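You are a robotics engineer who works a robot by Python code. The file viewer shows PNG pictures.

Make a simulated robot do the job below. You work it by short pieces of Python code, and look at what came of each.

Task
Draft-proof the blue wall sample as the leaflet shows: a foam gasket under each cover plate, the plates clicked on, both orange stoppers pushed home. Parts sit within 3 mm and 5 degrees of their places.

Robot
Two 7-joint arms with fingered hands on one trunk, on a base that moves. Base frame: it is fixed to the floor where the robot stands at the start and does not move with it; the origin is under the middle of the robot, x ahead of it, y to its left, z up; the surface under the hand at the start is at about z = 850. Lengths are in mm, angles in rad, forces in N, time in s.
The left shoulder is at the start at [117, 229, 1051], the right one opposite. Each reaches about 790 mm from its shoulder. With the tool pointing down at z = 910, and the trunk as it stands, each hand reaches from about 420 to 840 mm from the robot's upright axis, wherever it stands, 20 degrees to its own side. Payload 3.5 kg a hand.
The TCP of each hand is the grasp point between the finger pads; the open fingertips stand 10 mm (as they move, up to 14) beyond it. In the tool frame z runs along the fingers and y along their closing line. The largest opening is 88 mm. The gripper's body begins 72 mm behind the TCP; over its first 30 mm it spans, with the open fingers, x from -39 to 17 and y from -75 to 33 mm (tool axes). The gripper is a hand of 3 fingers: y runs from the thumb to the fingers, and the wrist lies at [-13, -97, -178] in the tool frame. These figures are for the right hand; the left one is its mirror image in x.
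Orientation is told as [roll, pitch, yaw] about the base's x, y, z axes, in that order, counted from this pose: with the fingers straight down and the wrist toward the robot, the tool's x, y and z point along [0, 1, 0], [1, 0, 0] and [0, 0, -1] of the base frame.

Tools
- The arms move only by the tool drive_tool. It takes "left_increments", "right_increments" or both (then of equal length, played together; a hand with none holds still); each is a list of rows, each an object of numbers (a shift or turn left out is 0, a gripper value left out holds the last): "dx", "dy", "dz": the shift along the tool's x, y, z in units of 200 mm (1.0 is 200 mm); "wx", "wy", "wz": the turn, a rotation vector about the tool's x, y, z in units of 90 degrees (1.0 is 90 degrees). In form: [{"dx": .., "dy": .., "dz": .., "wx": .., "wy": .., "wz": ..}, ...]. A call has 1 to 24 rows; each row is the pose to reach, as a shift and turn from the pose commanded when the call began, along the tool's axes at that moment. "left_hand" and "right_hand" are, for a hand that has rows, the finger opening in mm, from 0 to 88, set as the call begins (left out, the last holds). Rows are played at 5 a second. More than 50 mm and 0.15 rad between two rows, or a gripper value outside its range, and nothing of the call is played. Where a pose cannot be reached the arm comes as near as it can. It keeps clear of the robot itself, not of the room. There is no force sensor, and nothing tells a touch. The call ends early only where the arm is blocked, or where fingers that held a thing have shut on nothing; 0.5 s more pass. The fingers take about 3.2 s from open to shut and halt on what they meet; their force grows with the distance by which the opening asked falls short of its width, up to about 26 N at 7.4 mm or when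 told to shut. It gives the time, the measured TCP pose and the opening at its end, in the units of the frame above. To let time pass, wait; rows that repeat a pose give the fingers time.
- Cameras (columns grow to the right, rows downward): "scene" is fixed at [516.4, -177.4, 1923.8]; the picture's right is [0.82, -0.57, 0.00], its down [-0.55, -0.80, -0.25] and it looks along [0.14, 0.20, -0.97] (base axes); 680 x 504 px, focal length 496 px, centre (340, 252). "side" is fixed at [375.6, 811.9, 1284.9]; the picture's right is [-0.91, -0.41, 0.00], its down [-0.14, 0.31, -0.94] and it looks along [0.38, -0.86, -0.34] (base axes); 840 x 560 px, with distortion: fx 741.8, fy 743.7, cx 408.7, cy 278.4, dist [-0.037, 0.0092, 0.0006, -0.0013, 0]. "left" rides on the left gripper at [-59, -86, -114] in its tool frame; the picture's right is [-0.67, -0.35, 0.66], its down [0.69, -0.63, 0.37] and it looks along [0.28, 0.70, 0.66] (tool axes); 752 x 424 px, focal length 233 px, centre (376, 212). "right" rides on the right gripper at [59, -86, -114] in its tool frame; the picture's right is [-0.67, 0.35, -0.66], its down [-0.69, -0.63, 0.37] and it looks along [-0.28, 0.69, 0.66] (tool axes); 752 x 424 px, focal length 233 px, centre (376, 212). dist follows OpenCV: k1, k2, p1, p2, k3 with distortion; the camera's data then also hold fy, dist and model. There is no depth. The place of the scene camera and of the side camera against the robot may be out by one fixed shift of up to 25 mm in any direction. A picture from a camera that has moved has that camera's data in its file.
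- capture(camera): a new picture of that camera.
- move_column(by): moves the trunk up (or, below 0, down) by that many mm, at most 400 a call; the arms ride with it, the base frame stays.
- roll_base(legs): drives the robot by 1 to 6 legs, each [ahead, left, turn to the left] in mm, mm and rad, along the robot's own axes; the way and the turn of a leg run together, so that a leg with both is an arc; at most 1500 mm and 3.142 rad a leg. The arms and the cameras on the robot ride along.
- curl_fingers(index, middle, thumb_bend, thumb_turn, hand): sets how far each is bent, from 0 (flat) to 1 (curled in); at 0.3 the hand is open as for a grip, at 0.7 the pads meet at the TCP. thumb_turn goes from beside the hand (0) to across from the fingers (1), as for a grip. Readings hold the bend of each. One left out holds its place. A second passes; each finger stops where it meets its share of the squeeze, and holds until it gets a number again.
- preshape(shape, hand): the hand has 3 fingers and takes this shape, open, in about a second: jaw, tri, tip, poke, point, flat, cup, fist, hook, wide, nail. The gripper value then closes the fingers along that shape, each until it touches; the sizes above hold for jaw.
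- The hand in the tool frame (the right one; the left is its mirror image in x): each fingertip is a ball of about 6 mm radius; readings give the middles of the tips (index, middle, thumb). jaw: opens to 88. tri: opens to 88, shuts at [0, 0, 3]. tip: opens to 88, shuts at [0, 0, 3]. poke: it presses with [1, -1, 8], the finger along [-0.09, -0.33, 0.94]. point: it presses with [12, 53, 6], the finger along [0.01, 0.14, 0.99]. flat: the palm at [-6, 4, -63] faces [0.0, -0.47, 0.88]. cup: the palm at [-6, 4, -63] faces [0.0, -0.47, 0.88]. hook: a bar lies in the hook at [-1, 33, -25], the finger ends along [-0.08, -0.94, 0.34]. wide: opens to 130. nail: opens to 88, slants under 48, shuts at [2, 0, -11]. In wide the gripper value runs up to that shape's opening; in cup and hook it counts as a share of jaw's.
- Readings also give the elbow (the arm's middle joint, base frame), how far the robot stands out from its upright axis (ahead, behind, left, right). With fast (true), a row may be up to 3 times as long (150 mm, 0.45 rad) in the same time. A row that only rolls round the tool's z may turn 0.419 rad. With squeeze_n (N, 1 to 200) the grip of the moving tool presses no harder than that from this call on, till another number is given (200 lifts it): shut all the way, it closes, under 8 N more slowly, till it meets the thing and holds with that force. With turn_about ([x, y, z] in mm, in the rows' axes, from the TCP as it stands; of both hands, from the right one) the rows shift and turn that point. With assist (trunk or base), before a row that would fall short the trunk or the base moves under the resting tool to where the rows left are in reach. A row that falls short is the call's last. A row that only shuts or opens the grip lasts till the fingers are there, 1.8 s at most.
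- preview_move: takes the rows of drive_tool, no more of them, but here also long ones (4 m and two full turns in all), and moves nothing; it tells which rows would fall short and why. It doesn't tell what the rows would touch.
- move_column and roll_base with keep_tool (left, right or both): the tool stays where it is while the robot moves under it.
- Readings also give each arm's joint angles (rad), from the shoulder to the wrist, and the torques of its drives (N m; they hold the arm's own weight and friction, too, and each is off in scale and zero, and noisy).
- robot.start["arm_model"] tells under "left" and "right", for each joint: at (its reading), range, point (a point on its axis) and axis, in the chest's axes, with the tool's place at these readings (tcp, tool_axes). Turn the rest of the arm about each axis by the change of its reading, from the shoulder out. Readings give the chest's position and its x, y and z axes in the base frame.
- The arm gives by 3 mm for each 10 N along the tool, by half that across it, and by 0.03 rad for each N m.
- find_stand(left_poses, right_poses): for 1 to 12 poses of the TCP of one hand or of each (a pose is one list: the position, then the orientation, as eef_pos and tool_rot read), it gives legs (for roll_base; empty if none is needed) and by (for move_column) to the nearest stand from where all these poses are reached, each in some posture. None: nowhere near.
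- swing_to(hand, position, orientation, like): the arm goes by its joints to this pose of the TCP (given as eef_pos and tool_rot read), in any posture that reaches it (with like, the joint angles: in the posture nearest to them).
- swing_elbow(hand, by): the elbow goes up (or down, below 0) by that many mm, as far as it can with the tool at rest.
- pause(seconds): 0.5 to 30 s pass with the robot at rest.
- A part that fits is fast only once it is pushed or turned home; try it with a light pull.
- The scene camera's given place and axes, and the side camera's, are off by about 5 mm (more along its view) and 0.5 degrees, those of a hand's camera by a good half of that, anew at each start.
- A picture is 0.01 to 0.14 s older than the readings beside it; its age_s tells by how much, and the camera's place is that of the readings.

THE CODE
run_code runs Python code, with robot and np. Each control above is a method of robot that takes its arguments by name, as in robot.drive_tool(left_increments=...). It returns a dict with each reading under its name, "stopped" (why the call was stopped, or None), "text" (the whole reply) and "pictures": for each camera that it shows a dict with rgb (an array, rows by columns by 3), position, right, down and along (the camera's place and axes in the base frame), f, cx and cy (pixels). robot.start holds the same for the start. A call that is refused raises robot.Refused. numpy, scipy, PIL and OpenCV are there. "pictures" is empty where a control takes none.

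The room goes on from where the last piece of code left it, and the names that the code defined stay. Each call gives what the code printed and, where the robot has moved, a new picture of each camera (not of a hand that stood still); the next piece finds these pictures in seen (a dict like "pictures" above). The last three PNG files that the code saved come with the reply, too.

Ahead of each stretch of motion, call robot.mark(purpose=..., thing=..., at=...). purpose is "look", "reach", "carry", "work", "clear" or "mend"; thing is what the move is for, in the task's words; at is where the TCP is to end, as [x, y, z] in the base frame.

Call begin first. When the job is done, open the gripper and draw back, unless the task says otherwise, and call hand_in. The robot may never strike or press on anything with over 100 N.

Request:
begin()

```text
The code runs in /workdir/runs/start0.
t: 0.0
left_eef_pos: [431.2, 144.0, 1188.6]
left_tool_rot: [0.0, 0.002, 0.003]
left_gripper_width: 87.7
left_shape: jaw
left_bend: [0.3, 0.3, 0.3, 0.97]
left_fingertips: [[-4.4, 48.4, 2.8], [8.9, 50.1, 2.3], [0.0, -50.0, 0.7]]
left_joint angles: [2.613, 1.297, -1.271, 1.899, 2.609, -2.192, 1.979]
left_joint torques: [7.38, -0.6, 3.56, -4.58, -0.2, -0.1, 0.07]
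left_elbow: [264.4, 409.8, 1247.7]
right_eef_pos: [492.8, -260.2, 1182.7]
right_tool_rot: [0.0, 0.002, 0.0]
right_gripper_width: 87.5
right_shape: jaw
right_bend: [0.3, 0.3, 0.3, 0.97]
right_fingertips: [[4.5, 49.6, 1.7], [-9.3, 50.3, 3.1], [-0.8, -49.4, 0.9]]
right_joint angles: [2.566, 1.522, -1.421, 1.761, -2.054, 2.026, -3.009]
right_joint torques: [7.82, -2.74, 4.4, -2.39, -0.29, -0.3, 0.06]
right_elbow: [237.9, -455.9, 1210.7]
trunk travel left (down, up): [-119.0, 336.0]
robot x, y, heading: [-0.7, 0.1, -0.005]
stands out: [557.0, 239.0, 471.0, 526.0]
chest position: [61.8, 0.5, 1031.2]
chest axes: [[0.9553, 0.0001, -0.2957], [0.0, 1.0, 0.0004], [0.2957, -0.0003, 0.9553]]
at 0 s; pictures: scene, right, left, side
```

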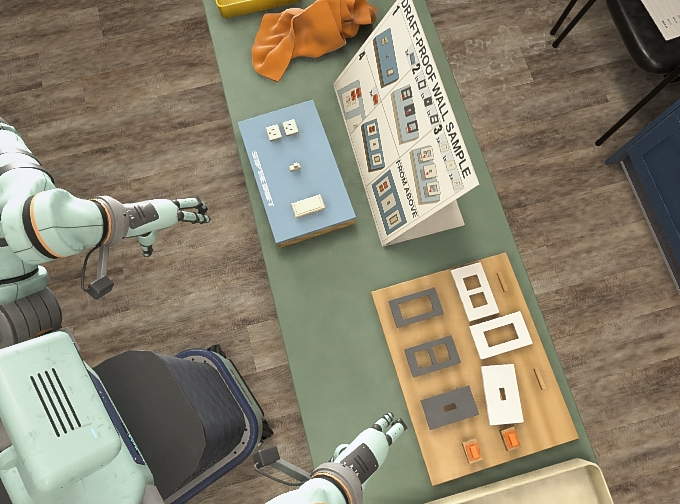

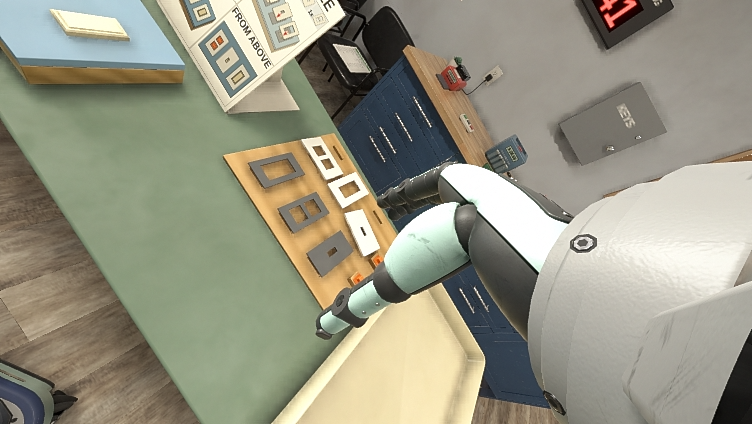

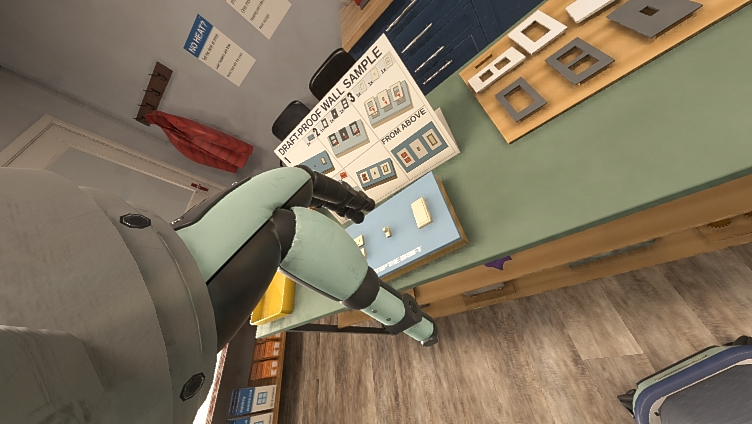

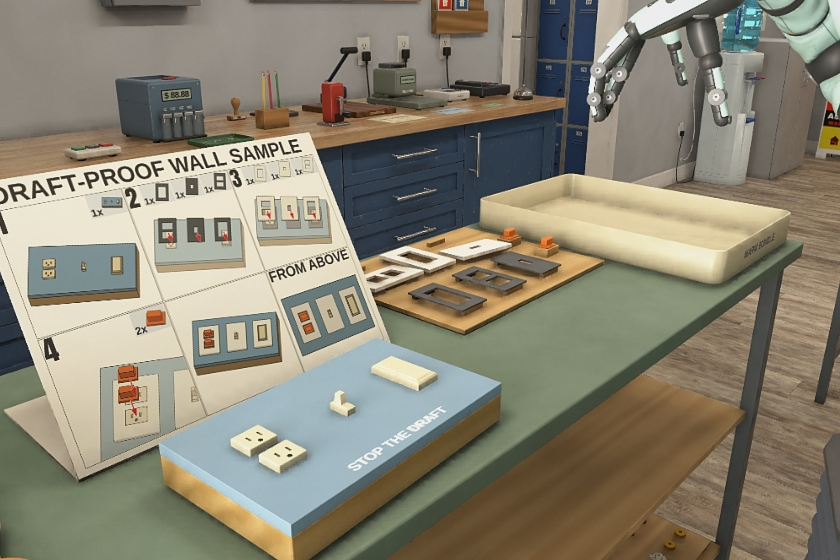

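```python
from PIL import Image
import cv2, os
S=robot.start
print(S.keys())
P=S['pictures']
for k,v in P.items():
    print(k,{a:(b if a!='rgb' else b.shape) for a,b in v.items()})
def crop(pic,box,s,name):
    im=Image.fromarray(pic['rgb'] if isinstance(pic,dict) else pic).crop(box)
    im=im.resize((int(im.width*s),int(im.height*s)),Image.LANCZOS); im.save(name)
crop(P['side'],(0,120,400,490),3.2,'a.png')
crop(P['side'],(350,200,630,350),5,'b.png')
crop(P['scene'],(360,240,600,500),5,'c.png')
print(S['arm_model'])
```

```text
dict_keys(['stopped', 'text', 't', 'left_eef_pos', 'left_tool_rot', 'left_gripper_width', 'left_shape', 'left_bend', 'left_fingertips', 'left_joint angles', 'left_joint torques', 'left_elbow', 'right_eef_pos', 'right_tool_rot', 'right_gripper_width', 'right_shape', 'right_bend', 'right_fingertips', 'right_joint angles', 'right_joint torques', 'right_elbow', 'trunk travel left (down, up)', 'robot x, y, heading', 'stands out', 'chest position', 'chest axes', 'pictures', 'arm_model'])
scene {'position': array([ 516.4, -177.4, 1923.8]), 'right': array([ 0.8231, -0.5679,  0.    ]), 'down': array([-0.55  , -0.7972, -0.249 ]), 'along': array([ 0.1414,  0.2049, -0.9685]), 'f': 496.1, 'cx': 340.0, 'cy': 252.0, 'age_s': 0.104, 'rgb': (504, 680, 3)}
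right {'position': array([ 407. , -199.5, 1299.1]), 'right': array([ 0.3481, -0.6709,  0.6549]), 'down': array([-0.6301, -0.6847, -0.3664]), 'along': array([ 0.6941, -0.2851, -0.661 ]), 'f': 232.6, 'cx': 376.0, 'cy': 212.0, 'age_s': 0.114, 'rgb': (424, 752, 3)}
left {'position': array([ 345.7,   85.2, 1303.3]), 'right': array([-0.3486, -0.6704, -0.6549]), 'down': array([-0.6317,  0.6843, -0.3643]), 'along': array([ 0.6924,  0.2867, -0.6621]), 'f': 232.6, 'cx': 376.0, 'cy': 212.0, 'age_s': 0.121, 'rgb': (424, 752, 3)}
side {'position': array([ 375.6,  811.9, 1284.9]), 'right': array([-0.9126, -0.4089,  0.    ]), 'down': array([-0.1397,  0.3118, -0.9398]), 'along': array([ 0.3843, -0.8576, -0.3417]), 'f': 741.8, 'cx': 408.7, 'cy': 278.4, 'fy': 743.7, 'dist': array([-0.037 ,  0.0092,  0.0006, -0.0013,  0.    ]), 'model': 'radial', 'age_s': 0.105, 'rgb': (560, 840, 3)}
{'left': {'at': [2.61258, 1.29713, -1.2713, 1.89839, 2.60979, -2.19213, 1.97973], 'range': [[-1.15192, 2.96706], [-0.40143, 2.56563], [-2.56563, 2.56563], [0.03491, 2.51327], [-2.86234, 2.86234], [-2.86234, 2.86234], [-3.00197, 3.00197]], 'point': [[35.9, 173.4, 0.3], [45.8, 229.8, 35.8], [70.4, 289.8, 98.7], [131.8, 408.3, 264.4], [145.4, 335.6, 325.4], [155.6, 157.2, 401.8], [200.3, 157.2, 369.7]], 'axis': [[0.001, -0.9554, -0.2952], [-0.8651, -0.1489, 0.4789], [-0.2713, -0.6642, -0.6966], [0.9511, -0.0739, -0.2999], [-0.0526, 0.918, -0.393], [-0.8698, 0.3433, -0.3544], [-0.8126, 0.0, 0.5829]], 'slides': [False, False, False, False, False, False, False], 'tcp': [301.1, 144.4, 261.0], 'tool_axes': [[-0.0008, 1.0, -0.0011], [0.9545, 0.0011, 0.2982], [0.2982, -0.0008, -0.9545]]}, 'right': {'at': [2.56651, 1.5214, -1.4214, 1.76016, -2.05408, 2.0272, -3.00982], 'range': [[-1.15192, 2.96706], [-0.40143, 2.56563],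 [-2.56563, 2.56563], [0.03491, 2.51327], [-2.86234, 2.86234], [-2.86234, 2.86234], [-3.00197, 3.00197]], 'point': [[35.9, -172.6, 0.4], [46.6, -229.2, 35.5], [63.2, -302.6, 85.4], [112.9, -457.2, 222.9], [151.0, -411.2, 298.0], [216.4, -271.1, 415.8], [261.1, -271.1, 383.8]], 'axis': [[-0.0012, -0.9552, 0.2958], [0.8411, -0.161, -0.5164], [0.184, -0.8126, 0.553], [-0.9074, 0.0759, 0.4134], [0.3365, 0.7206, 0.6063], [0.3402, 0.8584, -0.384], [0.8124, -0.0001, -0.5831]], 'slides': [False, False, False, False, False, False, False], 'tcp': [361.8, -258.5, 274.9], 'tool_axes': [[0.0003, 1.0, 0.0001], [0.9546, -0.0003, 0.2979], [0.2979, 0.0001, -0.9546]]}}
at 0 s; pictures: a.png, b.png, c.png
```

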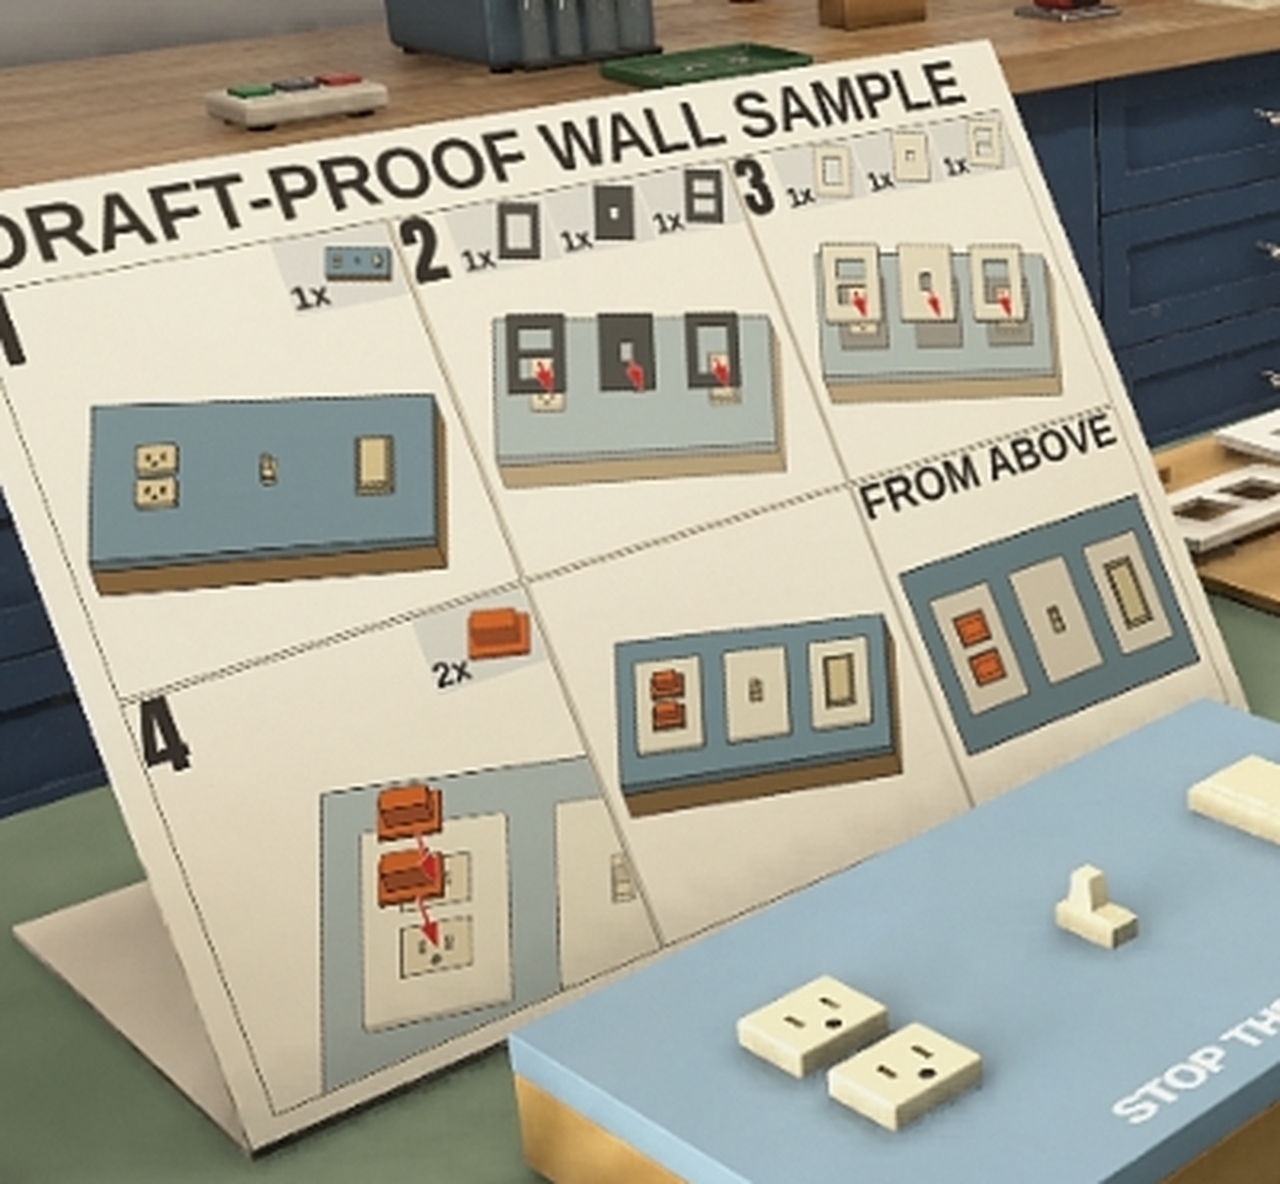

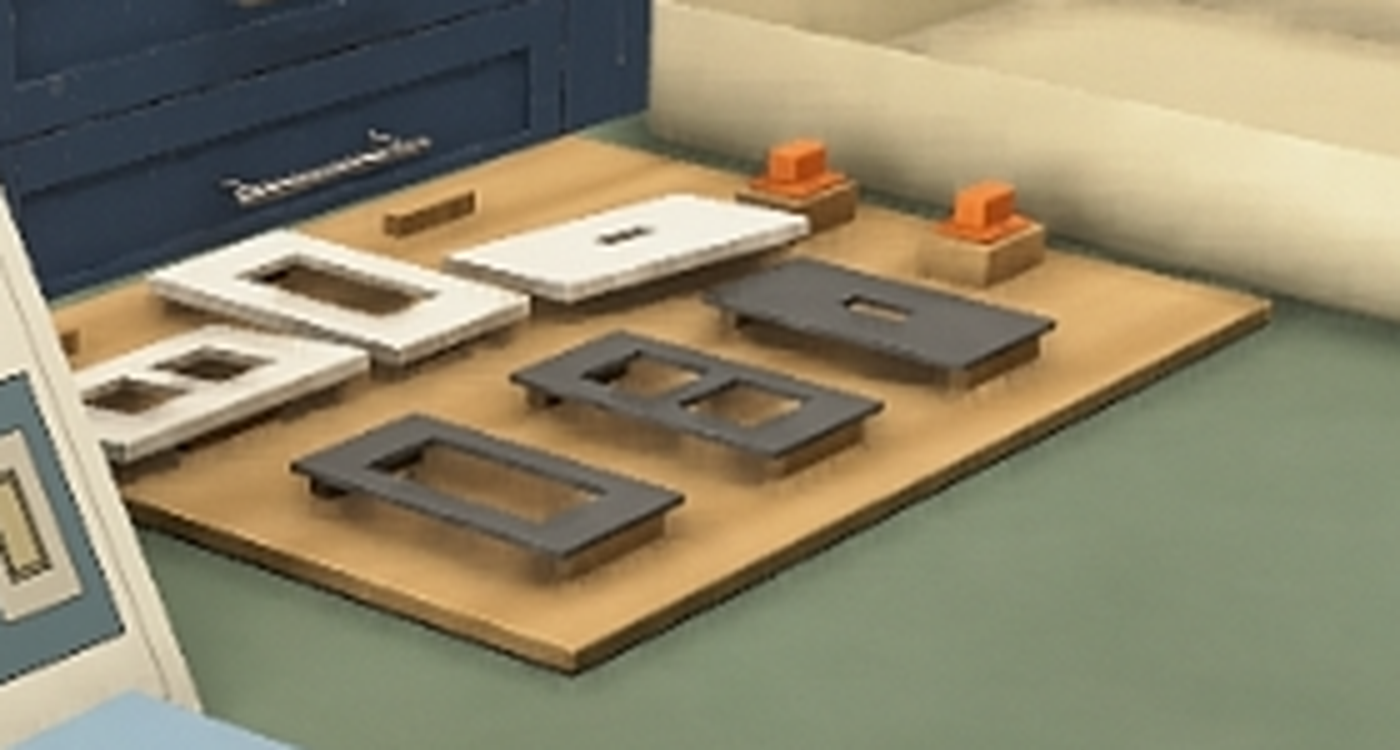

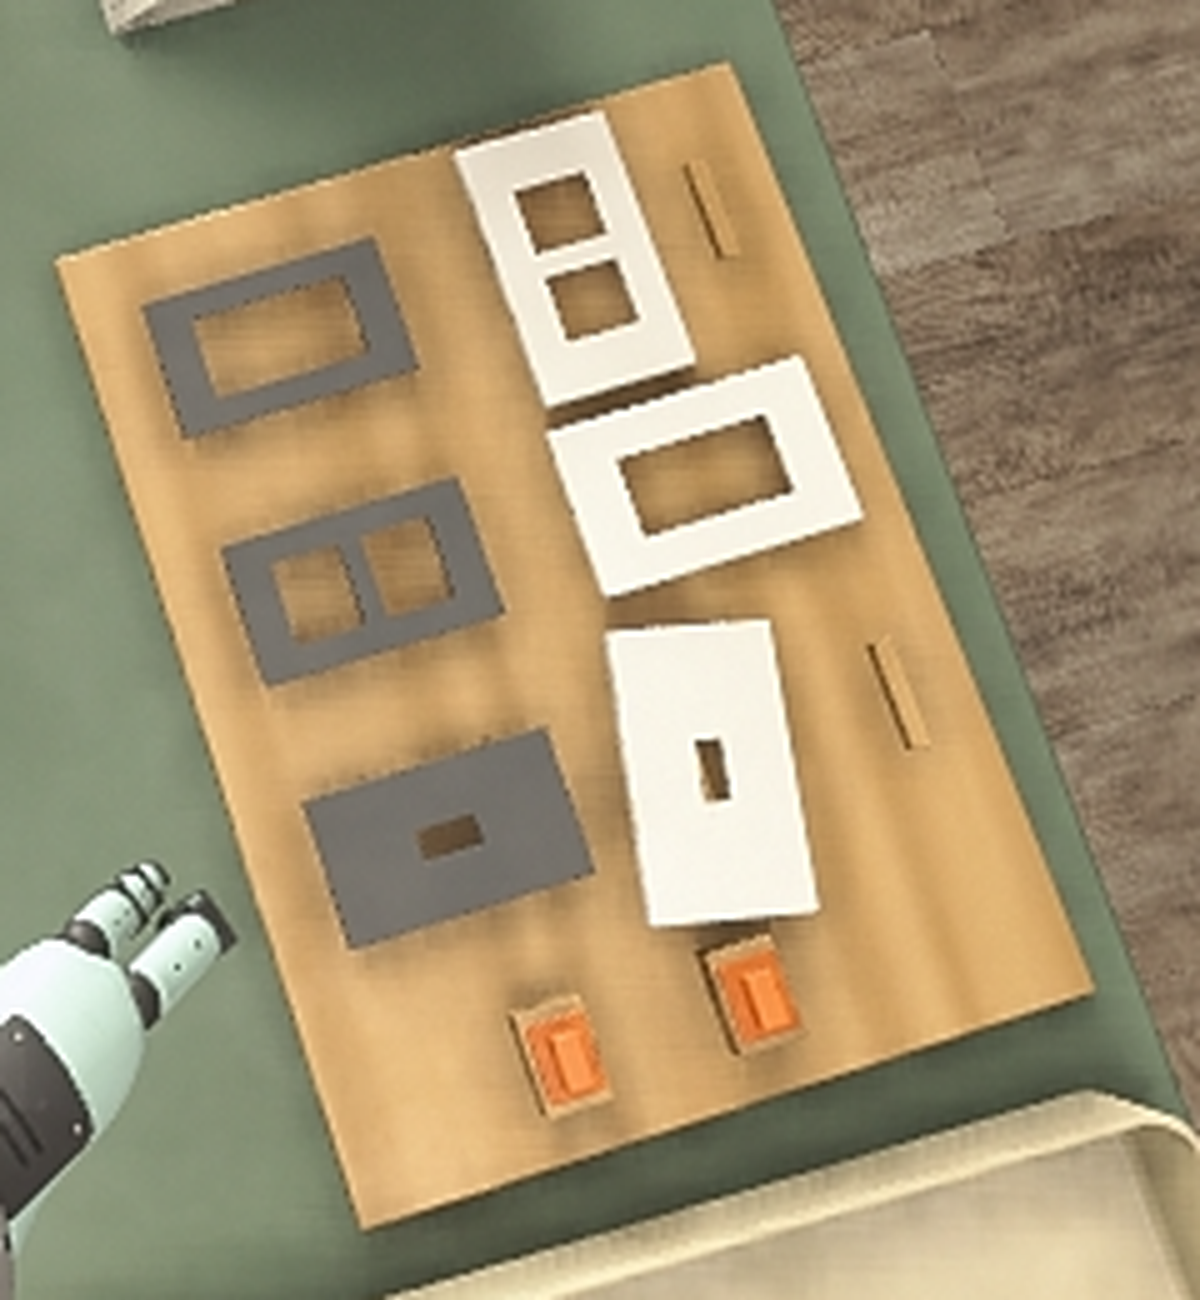

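```python
def cropg(pic,box,s,name,step=10,pts=None):
    from PIL import ImageDraw
    a=pic['rgb'] if isinstance(pic,dict) else pic
    im=Image.fromarray(a).crop(box)
    im=im.resize((int(im.width*s),int(im.height*s)),Image.BICUBIC)
    d=ImageDraw.Draw(im)
    if step:
        for x in range((box[0]//step+1)*step,box[2],step):
            X=(x-box[0]+0.5)*s; d.line([X,0,X,8],fill='red'); d.text((X+2,8),str(x),fill='red')
        for y in range((box[1]//step+1)*step,box[3],step):
            Y=(y-box[1]+0.5)*s; d.line([0,Y,8,Y],fill='red'); d.text((10,Y-5),str(y),fill='red')
    im.save(name); return im
cropg(P['scene'],(225,90,375,260),7,'a.png')
cropg(P['right'],(210,120,410,320),6,'b.png')
cropg(P['left'],(450,0,752,160),5,'c.png',20)
```

```text
at 0 s; pictures: a.png, b.png, c.png
```

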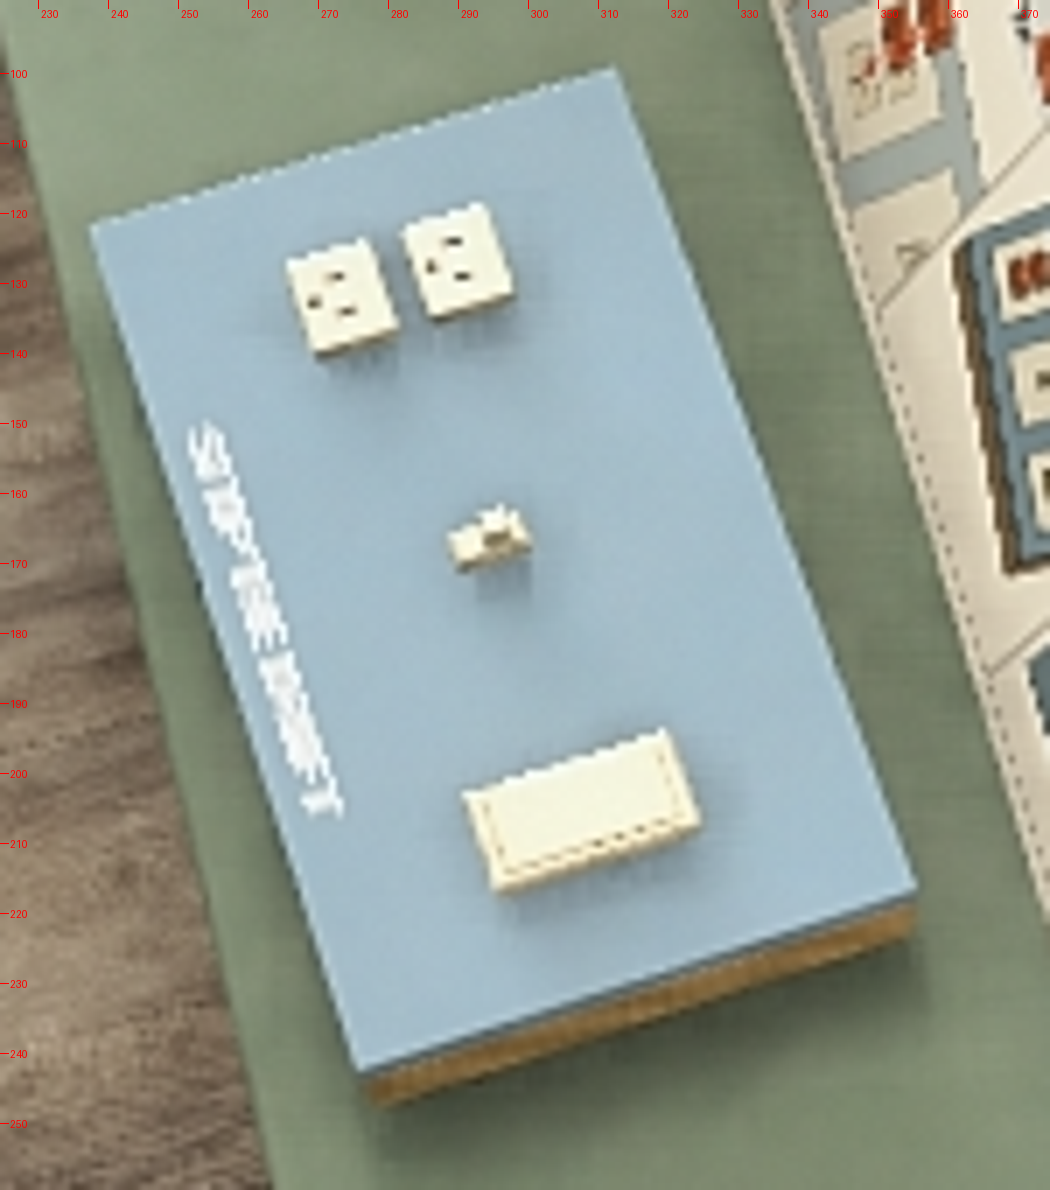

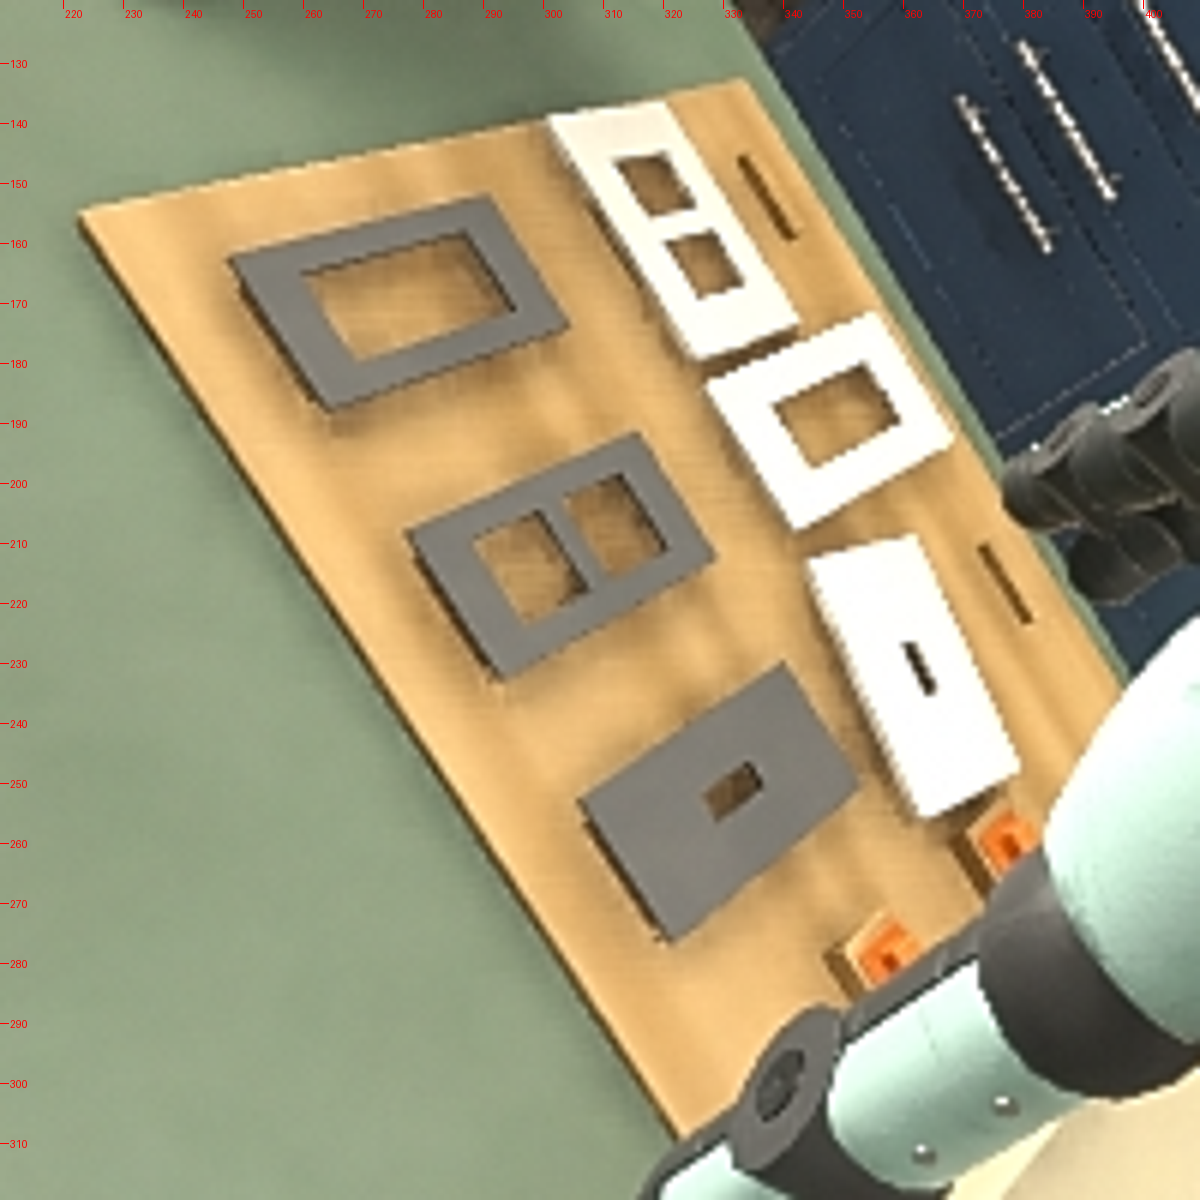

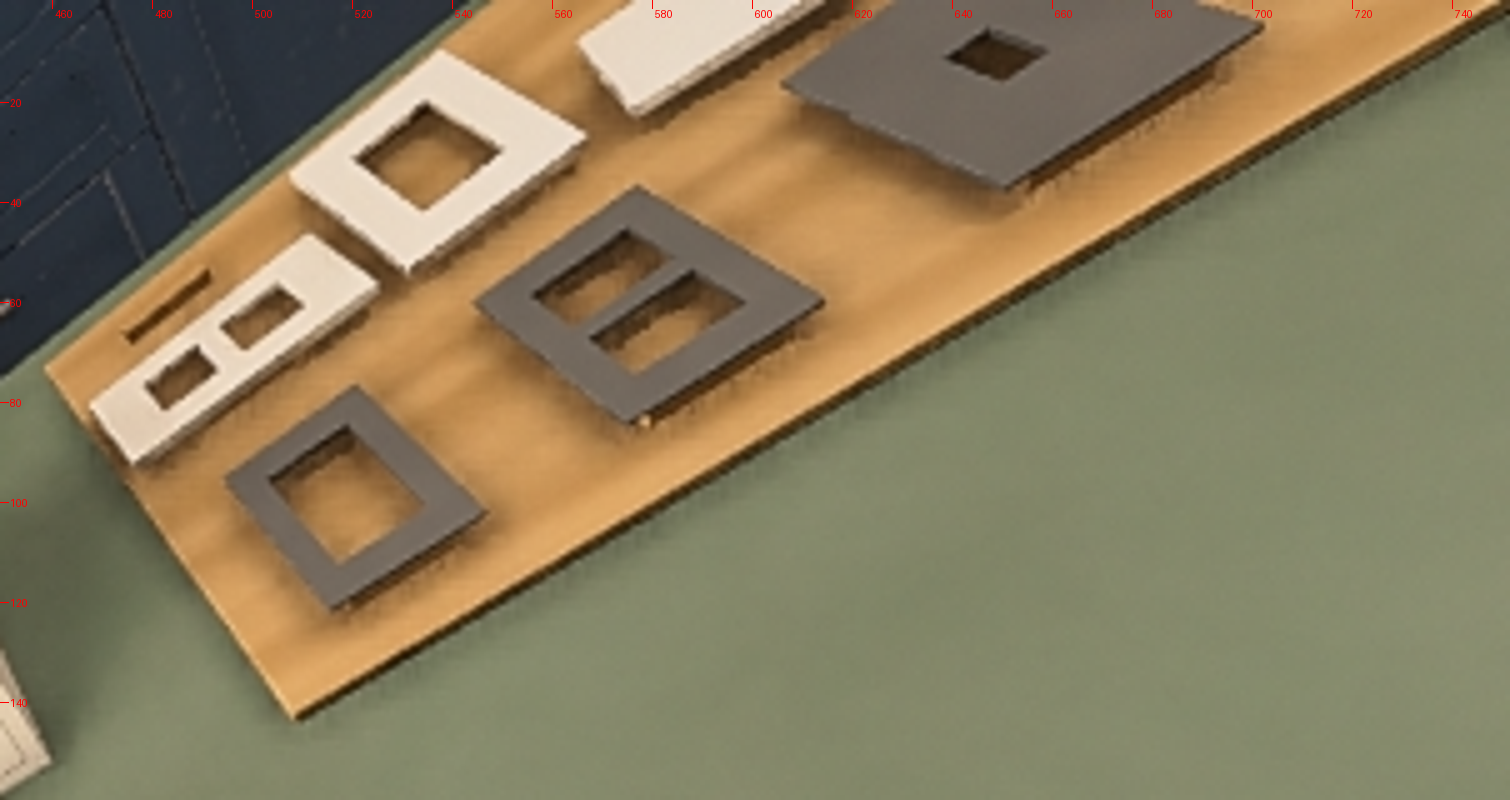

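```python
cropg(P['side'],(150,325,510,560),4,'a.png',20)
cropg(P['right'],(0,0,240,120),6,'b.png',20)
cropg(P['left'],(335,160,485,290),8,'c.png',10)
```

```text
at 0 s; pictures: a.png, b.png, c.png
```

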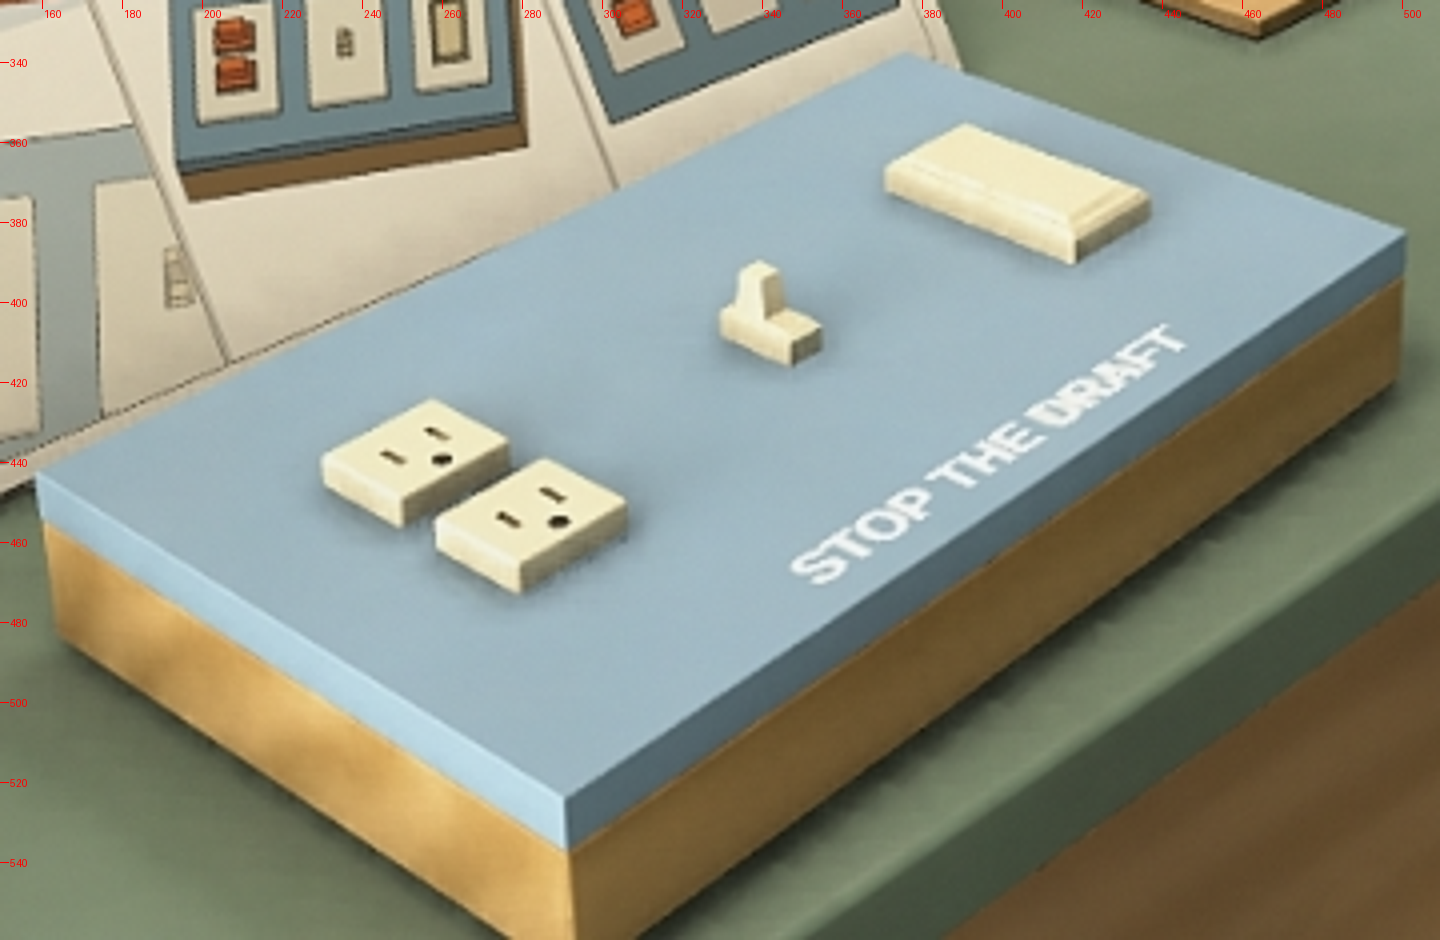

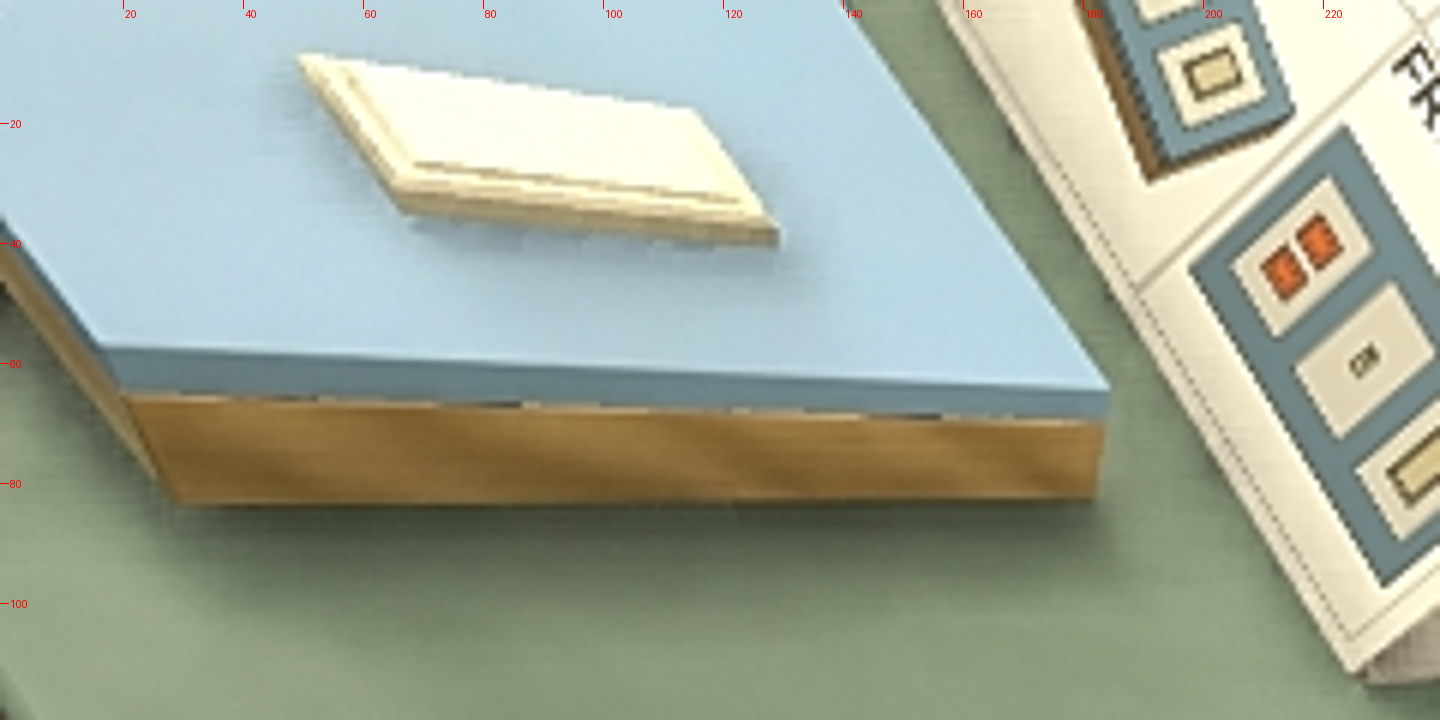

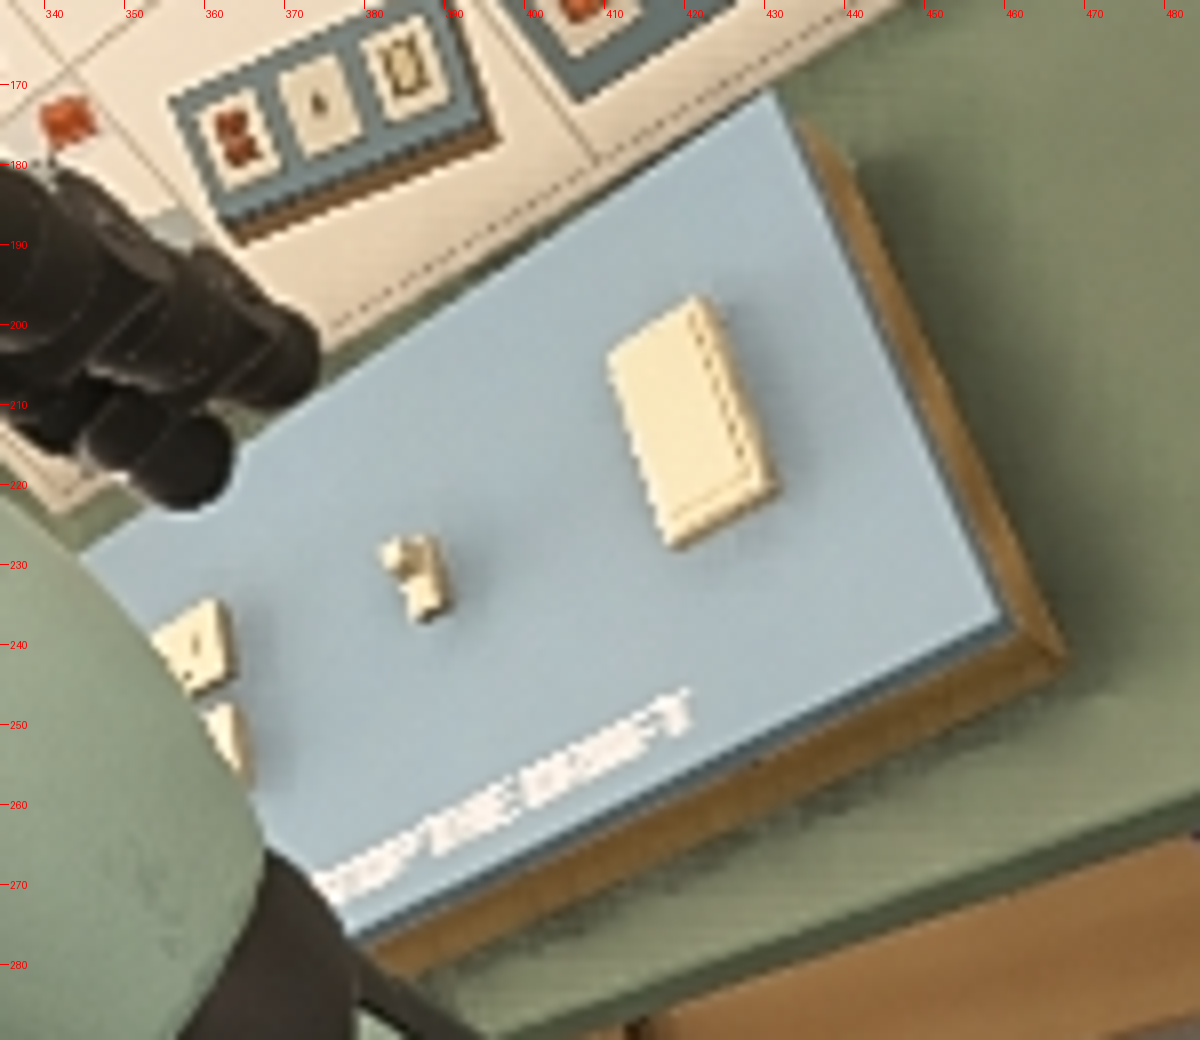

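```python
from scipy.spatial.transform import Rotation as Rot
from scipy.optimize import least_squares
np.set_printoptions(precision=2,suppress=True,linewidth=160)
def cam(p):
    R=np.array([p['right'],p['down'],p['along']],float); u,_,vt=np.linalg.svd(R); R=u@vt
    return dict(C=np.array(p['position'],float),R=R,f=p['f'],fy=p.get('fy',p['f']),cx=p['cx'],cy=p['cy'],dist=p.get('dist'))
def adj(c,d):  # d: shift (cam axes, mm), rot (cam axes, deg)
    e=dict(c); e['C']=c['C']+c['R'].T@np.array(d[:3]); e['R']=Rot.from_rotvec(np.radians(d[3:6])).as_matrix()@c['R']; return e
def proj(c,X):
    X=np.asarray(X,float); q=(X-c['C'])@c['R'].T; x=q[...,0]/q[...,2]; y=q[...,1]/q[...,2]
    if c['dist'] is not None:
        k1,k2,p1,p2,k3=c['dist']; r2=x*x+y*y; g=1+k1*r2+k2*r2*r2+k3*r2**3
        x,y=x*g+2*p1*x*y+p2*(r2+2*x*x), y*g+p1*(r2+2*y*y)+2*p2*x*y
    return np.stack([c['f']*x+c['cx'],c['fy']*y+c['cy']],-1)
def ray(c,uv):
    x=(uv[0]-c['cx'])/c['f']; y=(uv[1]-c['cy'])/c['fy']
    if c['dist'] is not None:
        x,y=cv2.undistortPoints(np.array([[[x,y]]],float),np.eye(3),np.array(c['dist']))[0,0]
    d=c['R'].T@np.array([x,y,1]); return d/np.linalg.norm(d)
def onz(c,uv,z):
    d=ray(c,uv); return c['C']+d*(z-c['C'][2])/d[2]
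obs=[]
def add(cn,o,s,name,pts):
    for i,p in enumerate(pts):
        if p is not None: obs.append((cn,f'{name}{i}',np.array(p)/s+np.array(o)))
# order: near-left, far-left, far-right, near-right
a=('scene',(360,240),5)
add(*a,'B',[(57,260),(730,62),(1093,992),(363,1229)])
add(*a,'GR',[(144,305),(373,237),(419,368),(185,439)])
add(*a,'GD',[(221,549),(457,477),(506,612),(266,687)])
add(*a,'GT',[(303,802),(546,728),(596,873),(349,950)])
add(*a,'PD',[(454,153),(603,111),(696,362),(548,407)])
add(*a,'PR',[(547,431),(801,355),(862,518),(606,598)])
add(*a,'PT',[(606,633),(770,620),(820,911),(650,926)])
add('scene',(225,90),7,'W',[(90,228),(615,66),(917,888),(358,1070)])
a=('right',(210,120),6)
add(*a,'B',[(78,215),(745,78)])
add(*a,'GR',[(229,259),(489,196),(570,325),(328,411)])
add(*a,'GD',[(404,531),(637,431),(717,559),(503,680)])
add(*a,'GT',[(578,798),(785,661),(861,786),(672,942)])
add(*a,'PD',[None,(664,102),(799,323),None])
add(*a,'PR',[None,(872,311),(954,439),None])
add(*a,'PT',[None,(915,535),(1020,768),None])
add('right',(0,0),6,'W',[None,None,(1110,389),(103,344)])
a=('left',(450,0),5)
add(*a,'B',[(295,714),(45,369)])
add(*a,'GR',[(331,609),(226,476),(355,384),(486,511)])
add(*a,'GD',[(625,421),(474,301),(636,185),(825,300)])
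add(*a,'GT',[(1002,187),(782,85),None,(1264,25)])
add(*a,'PD',[(133,464),(89,406),(311,234),(379,285)])
add(*a,'PR',[(408,270),(291,178),(440,49),(587,135)])
add(*a,'PT',[(632,110),(578,43)])
add('left',(335,160),8,'W',[None,None,(770,88),(1000,615)])
a=('side',(350,200),5)
add(*a,'B',[(573,655),None,(578,138),(1270,300)])
add(*a,'GR',[(558,553),(291,463),(412,413),(684,494)])
add(*a,'GD',[(772,454),(510,375),(622,330),(884,403)])
add(*a,'GT',[(958,367),(702,296),(797,257),(1056,320)])
add(*a,'PD',[(120,445),None,(213,327),(368,348)])
add(*a,'PR',[(398,348),(150,277),(285,231),(529,297)])
add(*a,'PT',[(568,288),(447,257),(688,194),(808,215)])
add('side',(150,325),4,'W',[(566,798),(36,472),(907,52),(1407,232)])
C0={k:cam(v) for k,v in P.items()}
names=sorted({o[1] for o in obs}); cn=list(C0)
X0=np.array([onz(C0['scene'],[o[2] for o in obs if o[1]==n and o[0]=='scene'][0],870) for n in names])
def mk(x):
    cs={k:adj(C0[k],x[6*i:6*i+6]) for i,k in enumerate(cn)}
    for k in('scene','side'): cs[k]['C']=cs[k]['C']+x[24:27]
    return cs
def res(x):
    cs=mk(x); X=x[27:].reshape(-1,3)
    r=[(proj(cs[c],X[names.index(n)])-p)/0.4 for c,n,p in obs]
    for i,k in enumerate(cn):
        s=1 if k in('scene','side') else .55
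        r+= [x[6*i:6*i+3]/(4*s), x[6*i+3:6*i+6]/(.4*s)]
    r.append(x[24:27]/12)
    for grp in (['W0','W1','W2','W3'],['B0','B1','B2','B3'],[g+str(i) for g in('GR','GD','GT') for i in range(4)]):
        z=np.array([X[names.index(n),2] for n in grp]); r.append((z-z.mean())/0.3)
    return np.concatenate(r)
sol=least_squares(res,np.r_[np.zeros(27),X0.ravel()],loss='soft_l1')
print(cn); print(sol.x[:24].reshape(4,6),sol.x[24:27]); print(np.sqrt(np.mean(sol.fun**2)))
XW=dict(zip(names,sol.x[27:].reshape(-1,3))); CS=mk(sol.x)
for g in ['W','B','GR','GD','GT','PD','PR','PT']:
    Q=np.array([XW[g+str(i)] for i in range(4)])
    e1=(Q[1]-Q[0]+Q[2]-Q[3])/2; e2=(Q[0]-Q[3]+Q[1]-Q[2])/2
    print(g,Q.mean(0),'len',np.linalg.norm(e1).round(1),np.linalg.norm(e2).round(1),'yaw',np.degrees(np.arctan2(e1[1],e1[0])).round(1),(np.degrees(np.arctan2(e2[1],e2[0]))-90).round(1),'z',Q[:,2])
```

```text
['scene', 'right', 'left', 'side']
[[ 1.87  0.44  4.87 -0.24  0.11  0.13]
 [ 0.89  0.54 -0.02  0.1   0.18  0.36]
 [-0.57  0.52  0.39 -0.42  0.05 -0.09]
 [ 1.39 -1.57 -2.71  0.23 -0.28 -0.11]] [ -2.45   2.33 -12.44]
0.5881769299812389
W [690.09 254.39 899.29] len 178.4 297.7 yaw -15.5 -15.7 z [899.24 899.35 899.32 899.24]
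B [ 759.68 -296.22  859.14] len 307.0 397.7 yaw -17.9 -18.1 z [859.06 859.17 859.1  859.22]
GR [ 731.83 -140.83  871.7 ] len 102.8 57.5 yaw -18.0 -18.1 z [871.59 871.75 871.71 871.75]
GD [ 699.35 -240.03  871.7 ] len 102.6 58.0 yaw -18.1 -18.3 z [871.64 871.7  871.76 871.71]
GT [ 667.32 -339.35  871.68] len 103.1 58.0 yaw -18.1 -18.3 z [871.61 871.66 871.65 871.8 ]
PD [ 855.48 -183.62  869.88] len 69.2 113.4 yaw -18.2 -18.2 z [873.36 866.44 865.83 873.9 ]
PR [ 841.12 -285.49  872.53] len 111.9 69.6 yaw -17.9 -17.7 z [872.7  872.04 872.89 872.5 ]
PT [ 769.46 -378.37  872.08] len 69.8 112.6 yaw -30.9 -30.1 z [873.74 866.51 869.32 878.75]
at 0 s; pictures: none, as the robot has not moved
```

```python
sc=CS['scene']
for n,uv,z in [('near edge a',(203,0),853),('near edge b',(313,468),853),('far a',(426,0),853),('far b',(598,455),853),('base1',(218,348),250),('base2',(270,430),250),('base2lo',(270,430),100),('leaf bottom r',(384,246),853),('leaf bottom l',(333,84),853),('stop1',(473.5,451),893),('stop2',(512.5,439),893),('tray',(590,460),920),('tray',(430,500),920)]:
    print(n,onz(sc,uv,z))
def tri(l):
    A=np.zeros((3,3)); b=np.zeros(3)
    for c,uv in l:
        d=ray(c,uv); M=np.eye(3)-np.outer(d,d); A+=M; b+=M@c['C']
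    X=np.linalg.solve(A,b); return X,[np.round(proj(c,X)-uv,1) for c,uv in l]
print('leaflet top right',tri([(sc,(479,184)),(CS['side'],(309.5,132.5)),(CS['left'],(385,33))]))
print('stop1',tri([(sc,(360+570/5,240+1058/5)),(CS['side'],(350+985/5,200+189/5))]))
print('stop2',tri([(sc,(360+765/5,240+997/5)),(CS['side'],(350+798/5,200+146/5))]))
yw=np.radians(74.4); yb=np.radians(72)
poses=[[732,-141,877,0,0,yb],[667,-339,877,0,0,yb],[841,-285,877,0,0,yb],[855,-184,875,0,0,np.radians(-18)],[769,-378,875,0,0,np.radians(-30)],[665,-450,890,0,0,np.radians(-18)],
 [714,341,910,0,0,yw],[714,341,970,0,0,yw],[666,168,910,0,0,yw],[733,336,925,0,0,np.radians(-15.6)],[733,336,980,0,0,np.radians(-15.6)]]
r=robot.find_stand(right_poses=poses); print(r['text'] if 'text' in r else r)
```

```text
near edge a [757.8  792.65 853.  ]
near edge b [ 377.91 -280.31  853.  ]
far a [1222.98  472.78  853.  ]
far b [ 856.99 -579.83  853.  ]
base1 [244.28 140.86 250.  ]
base2 [ 248.68 -170.92  250.  ]
base2lo [ 224.48 -170.51  100.  ]
leaf bottom r [758.28   8.84 853.  ]
leaf bottom l [893.36 406.81 853.  ]
stop1 [ 652.79 -424.67  893.  ]
stop2 [ 727.98 -450.08  893.  ]
tray [ 817.26 -552.23  920.  ]
tray [ 532.16 -438.83  920.  ]
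leaflet top right (array([ 894.77,  -41.13, 1115.5 ]), [array([-0.,  1.]), array([-0.3,  0.2]), array([-0.7,  0.1])])
stop1 (array([ 653.2 , -426.58,  890.87]), [array([ 0., -0.]), array([0., 0.])])
stop2 (array([ 728.94, -451.78,  890.71]), [array([ 0.1, -0.1]), array([0.1, 0. ])])
legs: [[225.0, 150.0, 0.0], [0.0, 0.0, 0.262]]
by: 0.0
at 0 s; pictures: scene, side
```

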